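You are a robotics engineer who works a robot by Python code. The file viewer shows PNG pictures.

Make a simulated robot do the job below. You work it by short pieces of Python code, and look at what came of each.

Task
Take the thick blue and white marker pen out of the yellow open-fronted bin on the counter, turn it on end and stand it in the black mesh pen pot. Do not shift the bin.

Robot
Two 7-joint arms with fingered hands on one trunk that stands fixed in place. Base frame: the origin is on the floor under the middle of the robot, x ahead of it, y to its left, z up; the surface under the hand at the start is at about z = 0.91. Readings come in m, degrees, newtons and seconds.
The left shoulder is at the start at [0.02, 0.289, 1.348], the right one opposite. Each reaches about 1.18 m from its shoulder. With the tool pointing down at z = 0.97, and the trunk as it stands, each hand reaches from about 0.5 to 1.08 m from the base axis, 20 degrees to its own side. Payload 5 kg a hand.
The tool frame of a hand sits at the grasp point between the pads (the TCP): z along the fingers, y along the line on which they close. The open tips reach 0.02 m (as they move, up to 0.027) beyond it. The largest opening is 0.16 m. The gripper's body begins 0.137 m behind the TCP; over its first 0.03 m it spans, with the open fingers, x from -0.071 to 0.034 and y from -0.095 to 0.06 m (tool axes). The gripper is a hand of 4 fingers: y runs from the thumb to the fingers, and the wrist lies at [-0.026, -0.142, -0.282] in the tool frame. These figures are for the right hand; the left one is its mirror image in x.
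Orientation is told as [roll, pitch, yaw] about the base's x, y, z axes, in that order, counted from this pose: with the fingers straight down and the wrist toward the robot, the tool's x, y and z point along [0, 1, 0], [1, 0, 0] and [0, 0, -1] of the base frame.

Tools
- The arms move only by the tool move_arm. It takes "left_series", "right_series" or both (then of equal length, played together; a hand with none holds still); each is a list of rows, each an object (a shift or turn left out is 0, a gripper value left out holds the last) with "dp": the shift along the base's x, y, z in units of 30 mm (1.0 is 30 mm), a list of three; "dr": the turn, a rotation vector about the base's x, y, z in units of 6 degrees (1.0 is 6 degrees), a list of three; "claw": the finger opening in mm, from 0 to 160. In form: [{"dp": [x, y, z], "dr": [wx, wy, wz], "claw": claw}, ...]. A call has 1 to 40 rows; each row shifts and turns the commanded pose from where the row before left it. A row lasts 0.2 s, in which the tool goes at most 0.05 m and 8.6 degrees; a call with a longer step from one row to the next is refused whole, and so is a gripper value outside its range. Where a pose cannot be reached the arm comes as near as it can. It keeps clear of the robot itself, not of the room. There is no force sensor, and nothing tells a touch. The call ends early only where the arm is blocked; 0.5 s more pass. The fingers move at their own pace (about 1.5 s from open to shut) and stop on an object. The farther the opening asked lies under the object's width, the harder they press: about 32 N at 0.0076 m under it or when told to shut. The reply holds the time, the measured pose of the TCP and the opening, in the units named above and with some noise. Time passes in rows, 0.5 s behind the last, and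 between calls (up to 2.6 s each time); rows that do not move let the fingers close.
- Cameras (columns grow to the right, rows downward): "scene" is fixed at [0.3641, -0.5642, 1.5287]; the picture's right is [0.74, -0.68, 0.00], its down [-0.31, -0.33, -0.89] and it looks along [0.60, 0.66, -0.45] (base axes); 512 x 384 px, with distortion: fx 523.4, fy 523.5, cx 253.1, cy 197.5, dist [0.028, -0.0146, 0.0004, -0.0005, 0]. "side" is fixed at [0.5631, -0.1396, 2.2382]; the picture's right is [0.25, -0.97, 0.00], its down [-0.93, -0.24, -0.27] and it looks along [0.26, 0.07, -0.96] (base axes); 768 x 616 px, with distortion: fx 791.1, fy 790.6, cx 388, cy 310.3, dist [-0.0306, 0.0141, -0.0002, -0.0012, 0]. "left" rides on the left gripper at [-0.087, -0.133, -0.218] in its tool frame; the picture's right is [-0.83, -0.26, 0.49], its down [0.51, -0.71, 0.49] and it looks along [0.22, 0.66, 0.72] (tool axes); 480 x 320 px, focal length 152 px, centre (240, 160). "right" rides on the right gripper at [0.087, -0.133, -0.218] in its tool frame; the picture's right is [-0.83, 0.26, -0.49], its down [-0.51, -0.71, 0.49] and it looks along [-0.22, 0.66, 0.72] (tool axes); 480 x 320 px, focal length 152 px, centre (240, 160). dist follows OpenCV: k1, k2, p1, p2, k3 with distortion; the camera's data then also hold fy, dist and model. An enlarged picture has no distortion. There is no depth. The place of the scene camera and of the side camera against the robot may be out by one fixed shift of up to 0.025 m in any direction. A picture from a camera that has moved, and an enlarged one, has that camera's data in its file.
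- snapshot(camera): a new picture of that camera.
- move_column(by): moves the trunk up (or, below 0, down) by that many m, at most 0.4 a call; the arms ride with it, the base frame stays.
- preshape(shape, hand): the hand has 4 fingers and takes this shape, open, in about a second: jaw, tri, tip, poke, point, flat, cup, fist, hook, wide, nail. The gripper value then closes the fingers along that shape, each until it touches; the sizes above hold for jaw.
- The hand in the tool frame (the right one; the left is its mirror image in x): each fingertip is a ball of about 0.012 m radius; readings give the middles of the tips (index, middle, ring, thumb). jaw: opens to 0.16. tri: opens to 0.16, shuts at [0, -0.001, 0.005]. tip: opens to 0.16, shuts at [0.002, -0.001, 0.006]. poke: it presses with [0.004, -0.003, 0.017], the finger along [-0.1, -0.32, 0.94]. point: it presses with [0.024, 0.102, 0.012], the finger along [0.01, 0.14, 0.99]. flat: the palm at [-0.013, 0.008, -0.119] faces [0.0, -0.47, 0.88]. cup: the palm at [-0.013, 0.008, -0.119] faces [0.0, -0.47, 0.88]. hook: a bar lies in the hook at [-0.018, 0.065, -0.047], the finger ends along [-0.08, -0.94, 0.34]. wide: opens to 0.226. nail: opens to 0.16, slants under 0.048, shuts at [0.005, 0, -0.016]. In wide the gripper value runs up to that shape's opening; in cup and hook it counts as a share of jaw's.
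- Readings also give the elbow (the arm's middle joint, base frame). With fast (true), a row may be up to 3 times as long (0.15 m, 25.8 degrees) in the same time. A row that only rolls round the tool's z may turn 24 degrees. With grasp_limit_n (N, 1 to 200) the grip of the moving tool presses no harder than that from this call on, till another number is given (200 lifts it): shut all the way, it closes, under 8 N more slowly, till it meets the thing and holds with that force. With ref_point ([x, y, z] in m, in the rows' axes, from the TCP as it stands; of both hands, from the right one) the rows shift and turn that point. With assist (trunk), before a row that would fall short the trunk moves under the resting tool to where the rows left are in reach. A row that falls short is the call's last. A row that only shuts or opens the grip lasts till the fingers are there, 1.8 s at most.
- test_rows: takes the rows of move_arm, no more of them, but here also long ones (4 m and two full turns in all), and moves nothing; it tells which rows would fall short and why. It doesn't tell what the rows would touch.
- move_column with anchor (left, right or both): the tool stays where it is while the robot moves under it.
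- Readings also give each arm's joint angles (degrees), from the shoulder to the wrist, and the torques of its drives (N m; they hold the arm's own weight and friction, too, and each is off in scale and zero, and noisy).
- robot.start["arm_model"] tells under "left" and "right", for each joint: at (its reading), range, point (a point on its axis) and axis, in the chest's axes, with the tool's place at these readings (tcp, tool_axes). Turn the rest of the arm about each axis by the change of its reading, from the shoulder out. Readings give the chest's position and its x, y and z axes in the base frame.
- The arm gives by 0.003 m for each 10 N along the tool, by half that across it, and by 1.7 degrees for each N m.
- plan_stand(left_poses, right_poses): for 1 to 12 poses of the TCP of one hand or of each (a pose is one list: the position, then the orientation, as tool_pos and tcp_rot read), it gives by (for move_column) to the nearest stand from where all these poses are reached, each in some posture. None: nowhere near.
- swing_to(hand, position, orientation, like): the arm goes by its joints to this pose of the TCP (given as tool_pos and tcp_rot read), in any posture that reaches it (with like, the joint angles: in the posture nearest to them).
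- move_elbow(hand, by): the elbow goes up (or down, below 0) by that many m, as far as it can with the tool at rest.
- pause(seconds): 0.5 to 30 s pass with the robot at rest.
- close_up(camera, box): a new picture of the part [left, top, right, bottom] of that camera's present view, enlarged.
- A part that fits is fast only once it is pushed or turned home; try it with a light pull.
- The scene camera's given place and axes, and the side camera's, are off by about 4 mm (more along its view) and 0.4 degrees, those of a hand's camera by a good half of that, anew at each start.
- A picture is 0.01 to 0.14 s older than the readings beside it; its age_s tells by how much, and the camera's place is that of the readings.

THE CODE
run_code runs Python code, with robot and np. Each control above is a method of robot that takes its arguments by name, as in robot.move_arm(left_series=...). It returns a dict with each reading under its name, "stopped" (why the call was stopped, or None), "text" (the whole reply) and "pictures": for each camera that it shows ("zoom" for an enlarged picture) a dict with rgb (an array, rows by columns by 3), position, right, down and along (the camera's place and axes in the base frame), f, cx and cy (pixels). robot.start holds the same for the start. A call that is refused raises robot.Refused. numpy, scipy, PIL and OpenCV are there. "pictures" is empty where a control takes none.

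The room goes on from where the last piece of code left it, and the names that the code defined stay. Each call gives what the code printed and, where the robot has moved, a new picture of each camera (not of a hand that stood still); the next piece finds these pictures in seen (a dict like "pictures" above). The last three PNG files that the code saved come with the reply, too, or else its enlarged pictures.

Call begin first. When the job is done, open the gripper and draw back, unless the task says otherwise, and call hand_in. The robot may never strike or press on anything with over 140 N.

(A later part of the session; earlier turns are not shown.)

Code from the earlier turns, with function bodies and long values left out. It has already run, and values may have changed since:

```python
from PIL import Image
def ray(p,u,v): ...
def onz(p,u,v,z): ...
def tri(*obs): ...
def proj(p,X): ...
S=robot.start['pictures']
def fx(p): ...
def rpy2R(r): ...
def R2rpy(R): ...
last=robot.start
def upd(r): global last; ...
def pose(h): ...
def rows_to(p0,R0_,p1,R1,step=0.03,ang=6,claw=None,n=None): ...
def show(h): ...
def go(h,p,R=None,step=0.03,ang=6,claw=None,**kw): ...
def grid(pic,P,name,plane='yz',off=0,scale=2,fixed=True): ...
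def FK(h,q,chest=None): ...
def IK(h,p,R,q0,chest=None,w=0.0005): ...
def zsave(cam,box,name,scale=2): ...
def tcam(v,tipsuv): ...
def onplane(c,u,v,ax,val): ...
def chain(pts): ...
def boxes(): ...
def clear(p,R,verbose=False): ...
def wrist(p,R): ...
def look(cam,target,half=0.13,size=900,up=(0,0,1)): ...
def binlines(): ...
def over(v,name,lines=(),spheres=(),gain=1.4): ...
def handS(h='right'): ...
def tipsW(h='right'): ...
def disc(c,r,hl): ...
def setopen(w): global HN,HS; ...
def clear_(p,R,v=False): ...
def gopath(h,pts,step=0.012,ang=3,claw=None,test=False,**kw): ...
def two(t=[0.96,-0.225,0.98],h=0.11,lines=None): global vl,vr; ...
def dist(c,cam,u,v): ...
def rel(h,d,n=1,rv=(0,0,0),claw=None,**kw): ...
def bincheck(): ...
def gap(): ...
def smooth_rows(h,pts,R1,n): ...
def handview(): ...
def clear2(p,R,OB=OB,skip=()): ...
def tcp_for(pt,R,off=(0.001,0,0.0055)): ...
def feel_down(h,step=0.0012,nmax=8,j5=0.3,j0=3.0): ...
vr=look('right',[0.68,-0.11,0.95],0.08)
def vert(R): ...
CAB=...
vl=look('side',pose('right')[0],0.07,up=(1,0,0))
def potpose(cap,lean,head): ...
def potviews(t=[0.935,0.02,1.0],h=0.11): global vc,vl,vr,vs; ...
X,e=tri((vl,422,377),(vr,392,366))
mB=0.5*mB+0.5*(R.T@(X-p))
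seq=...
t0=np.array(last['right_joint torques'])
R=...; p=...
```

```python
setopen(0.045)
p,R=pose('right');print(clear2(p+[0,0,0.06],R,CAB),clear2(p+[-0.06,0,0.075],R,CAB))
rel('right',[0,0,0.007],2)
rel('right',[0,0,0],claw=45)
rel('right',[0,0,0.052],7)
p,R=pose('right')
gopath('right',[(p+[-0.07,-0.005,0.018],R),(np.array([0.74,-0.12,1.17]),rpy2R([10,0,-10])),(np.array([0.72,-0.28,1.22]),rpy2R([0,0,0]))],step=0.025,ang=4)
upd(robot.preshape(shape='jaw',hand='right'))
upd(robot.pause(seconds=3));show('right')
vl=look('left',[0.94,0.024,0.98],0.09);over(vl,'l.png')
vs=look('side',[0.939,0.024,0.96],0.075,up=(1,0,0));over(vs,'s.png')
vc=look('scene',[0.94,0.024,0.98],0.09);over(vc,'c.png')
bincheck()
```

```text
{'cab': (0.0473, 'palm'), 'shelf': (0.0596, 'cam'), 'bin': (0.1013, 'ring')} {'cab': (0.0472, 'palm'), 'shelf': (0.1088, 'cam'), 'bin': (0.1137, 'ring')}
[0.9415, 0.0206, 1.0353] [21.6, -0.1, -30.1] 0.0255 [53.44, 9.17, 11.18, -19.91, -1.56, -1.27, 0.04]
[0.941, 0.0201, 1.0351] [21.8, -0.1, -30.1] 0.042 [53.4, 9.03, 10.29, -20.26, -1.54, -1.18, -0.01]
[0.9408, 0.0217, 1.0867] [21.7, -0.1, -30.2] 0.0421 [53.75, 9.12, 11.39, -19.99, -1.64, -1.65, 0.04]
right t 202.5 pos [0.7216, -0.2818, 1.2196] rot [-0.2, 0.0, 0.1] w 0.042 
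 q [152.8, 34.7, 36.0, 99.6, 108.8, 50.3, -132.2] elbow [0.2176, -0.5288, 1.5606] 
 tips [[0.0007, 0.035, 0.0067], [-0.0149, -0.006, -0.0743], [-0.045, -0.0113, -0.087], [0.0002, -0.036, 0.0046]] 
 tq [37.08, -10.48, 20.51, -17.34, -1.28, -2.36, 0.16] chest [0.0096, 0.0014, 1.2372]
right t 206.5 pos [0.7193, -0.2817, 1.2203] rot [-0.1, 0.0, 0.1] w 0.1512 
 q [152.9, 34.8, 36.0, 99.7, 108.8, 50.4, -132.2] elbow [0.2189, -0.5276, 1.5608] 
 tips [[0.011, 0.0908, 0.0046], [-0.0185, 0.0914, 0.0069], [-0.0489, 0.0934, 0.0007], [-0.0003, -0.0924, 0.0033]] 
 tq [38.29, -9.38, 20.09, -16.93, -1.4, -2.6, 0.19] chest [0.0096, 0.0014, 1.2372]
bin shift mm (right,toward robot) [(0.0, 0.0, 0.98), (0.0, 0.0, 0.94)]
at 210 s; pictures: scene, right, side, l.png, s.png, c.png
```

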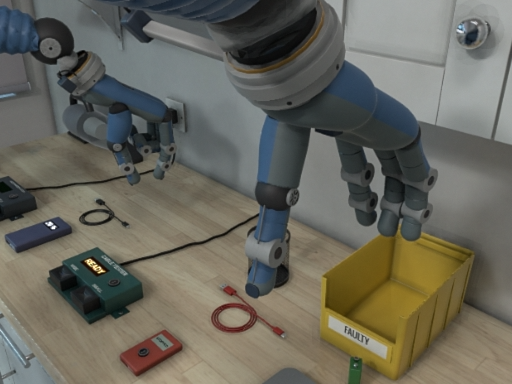

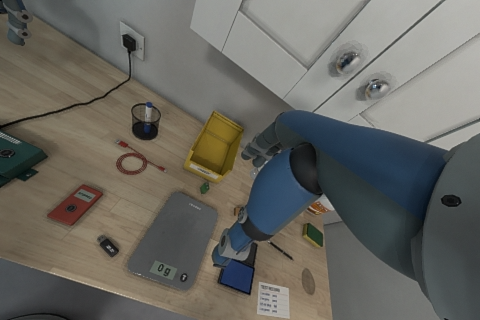

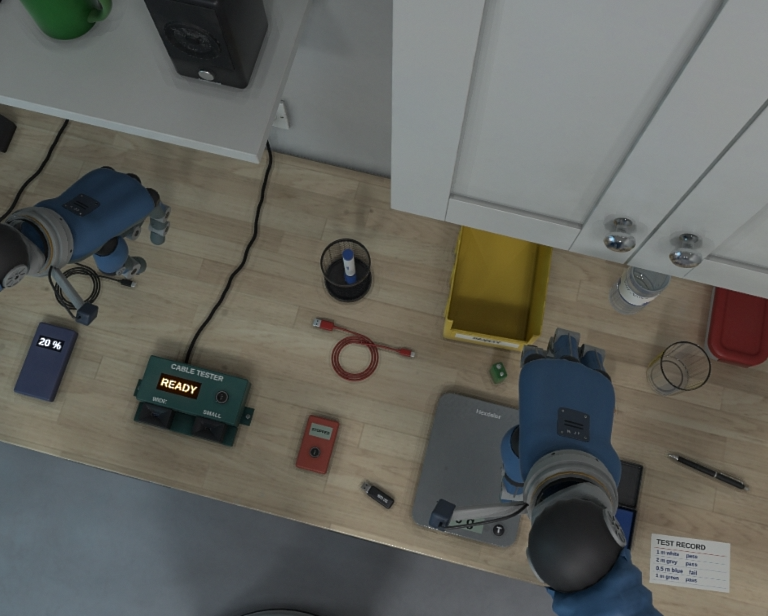

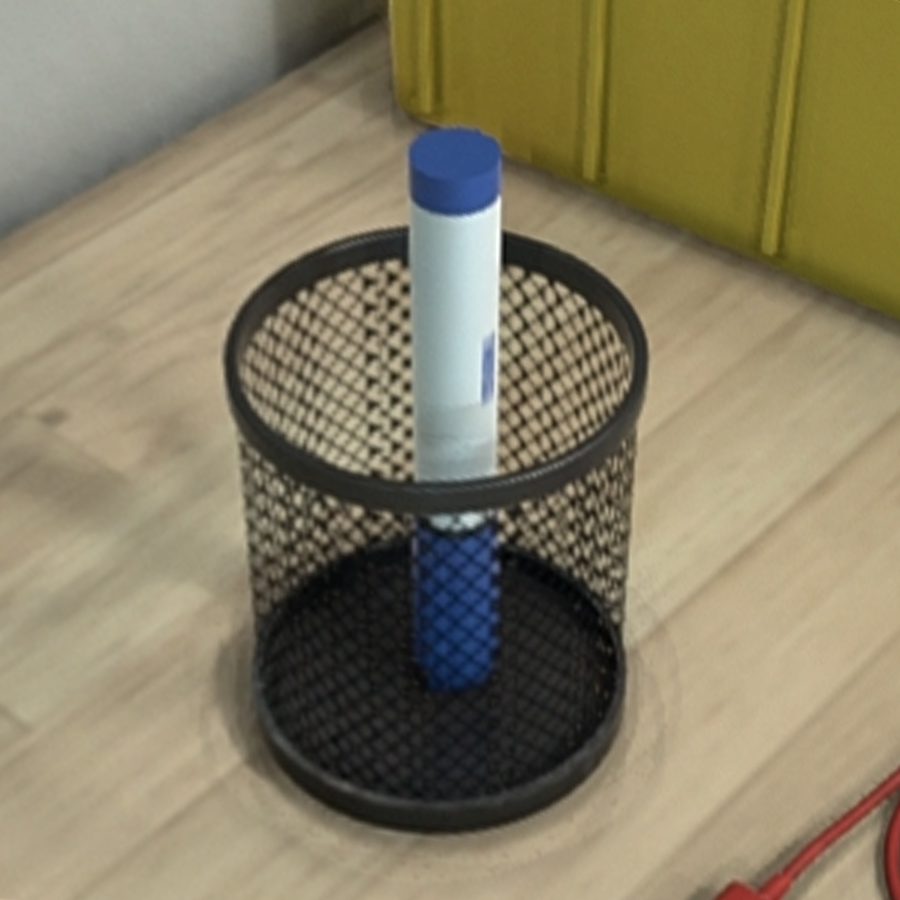

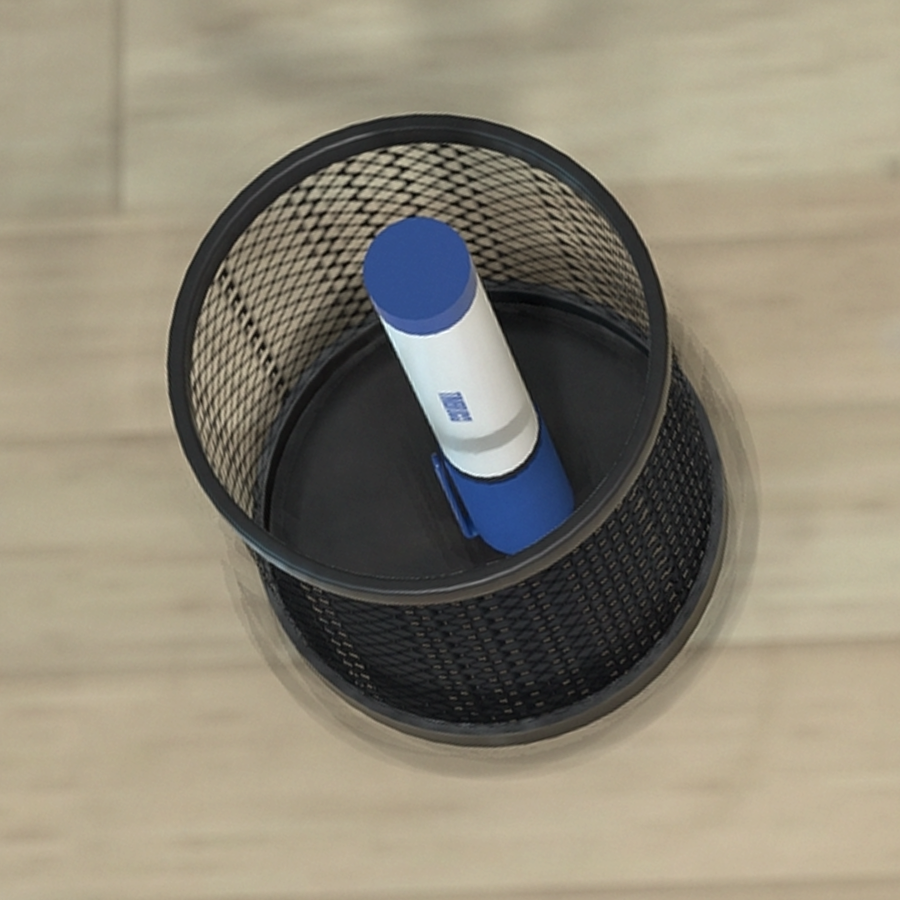

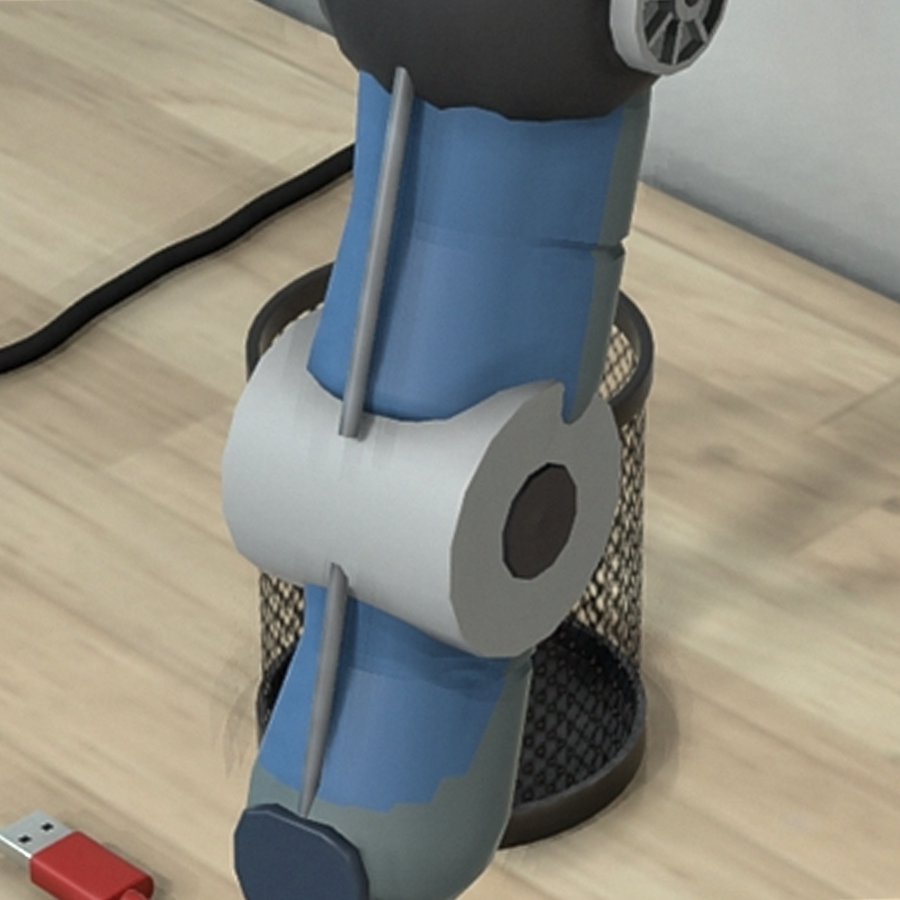

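```python
gopath('left',[([0.74,0.30,1.12],rpy2R([0,0,-5])),([0.70,0.30,1.20],rpy2R([0,0,0]))],step=0.03,ang=4)
upd(robot.preshape(shape='jaw',hand='left'))
gopath('right',[([0.70,-0.36,1.22],rpy2R([0,0,0]))],step=0.03,ang=4)
upd(robot.pause(seconds=2))
now=robot.snapshot(camera='side')['pictures']['side']['rgb'];st=S['side']['rgb']
Image.fromarray(np.vstack([st[200:600],now[200:600]])).save('cmp.png')
vc=look('scene',[0.95,-0.10,0.98],0.2);over(vc,'c.png',gain=1.2)
bincheck();print(tri((vl,455,153),(vs,418,266)),tri((vl,457,678),(vs,527,517)))
```

```text
left t 214.2 pos [0.7007, 0.299, 1.1999] rot [0.2, 0.2, -0.3] w 0.027 
 q [159.8, 29.3, 22.8, 104.0, -62.9, -39.9, 43.9] elbow [0.1861, 0.4942, 1.6005] 
 tips [[-0.0019, 0.0263, 0.0062], [0.0165, -0.0048, -0.0731], [0.0456, -0.0111, -0.0869], [0.0002, -0.0279, 0.0052]] 
 tq [33.5, -12.53, 15.56, -19.31, -1.92, 3.11, 0.61] chest [0.0098, 0.0003, 1.2378]
right t 216.6 pos [0.7005, -0.3601, 1.2217] rot [0.0, 0.0, 0.3] w 0.1512 
 q [156.5, 42.8, 32.5, 101.1, 108.1, 51.7, -139.0] elbow [0.1828, -0.5787, 1.5367] 
 tips [[0.011, 0.0908, 0.0046], [-0.0185, 0.0914, 0.0069], [-0.0489, 0.0934, 0.0007], [-0.0003, -0.0924, 0.0033]] 
 tq [35.25, -15.43, 20.89, -15.61, -1.19, -2.76, 0.36] chest [0.0087, -0.0003, 1.2366]
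bin shift mm (right,toward robot) [(0.0, 0.0, 1.0), (0.0, 0.0, 1.0)]
(array([0.9435, 0.0176, 1.0456]), [0.0008, 0.0008]) (array([0.9431, 0.018 , 0.9064]), [0.0001, 0.0001])
at 220 s; pictures: scene, right, left, side, cmp.png, c.png
```

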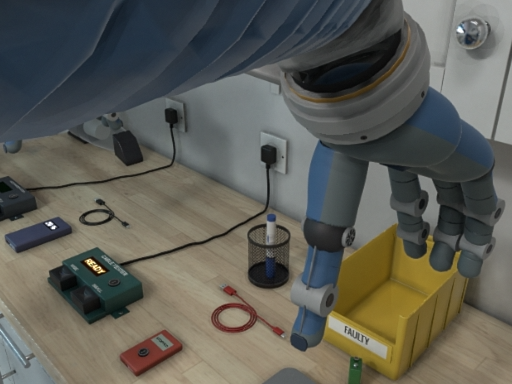

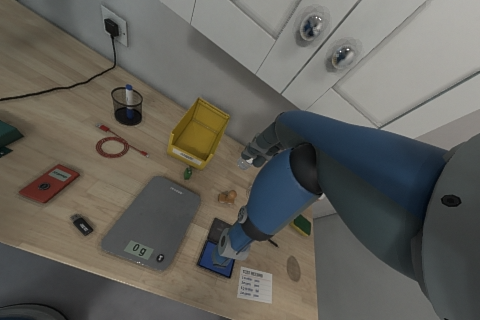

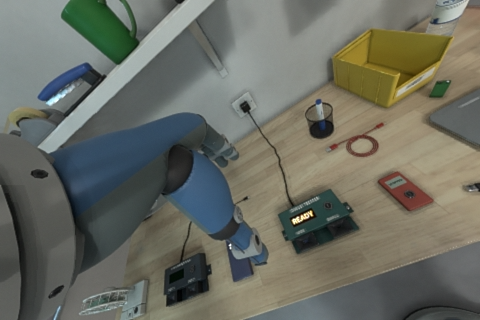

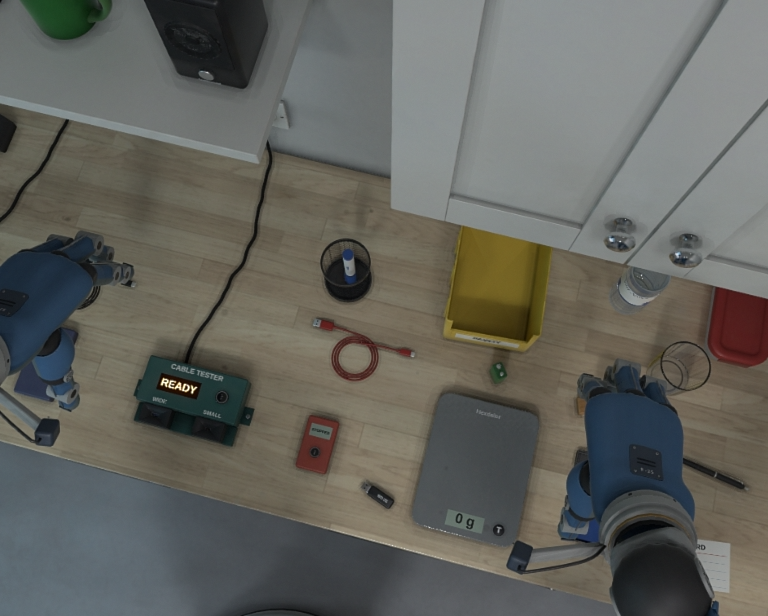

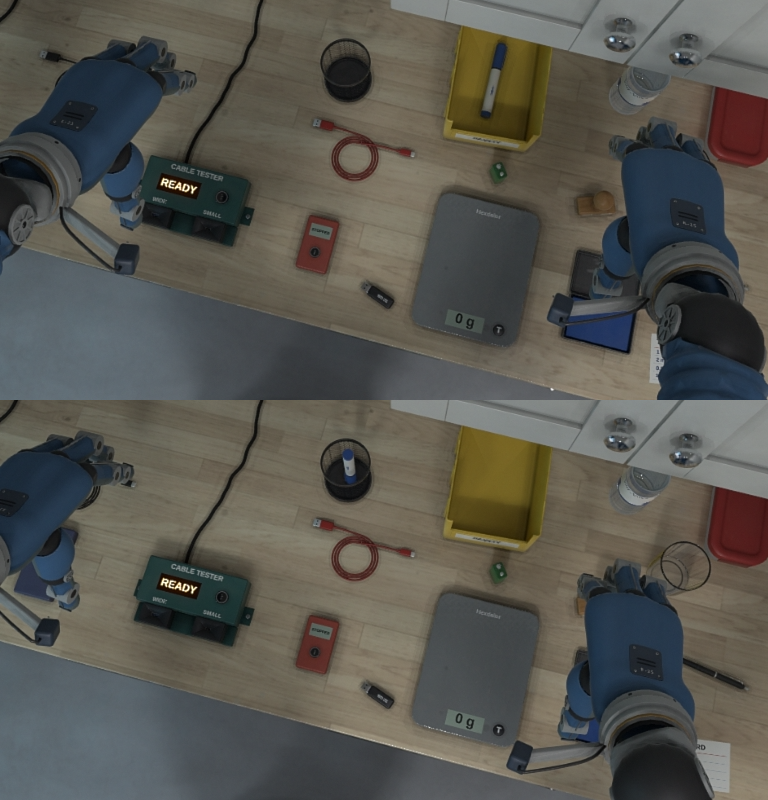

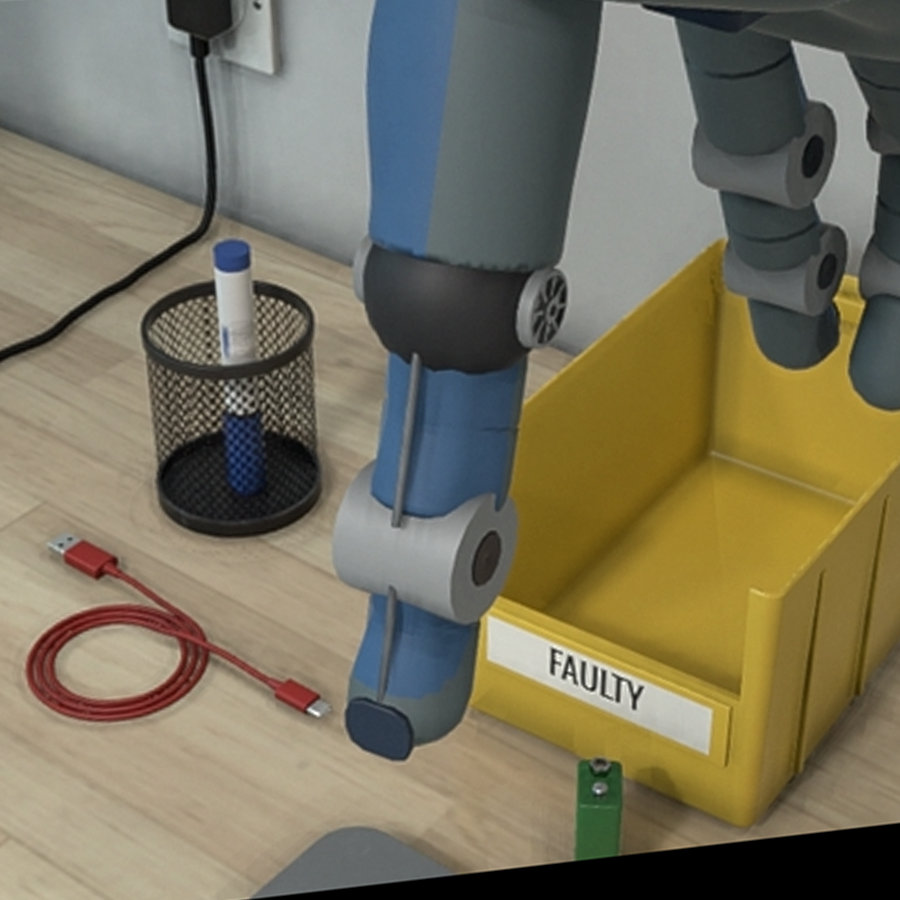

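Request:
hand_in()

```text
Handed in.
```

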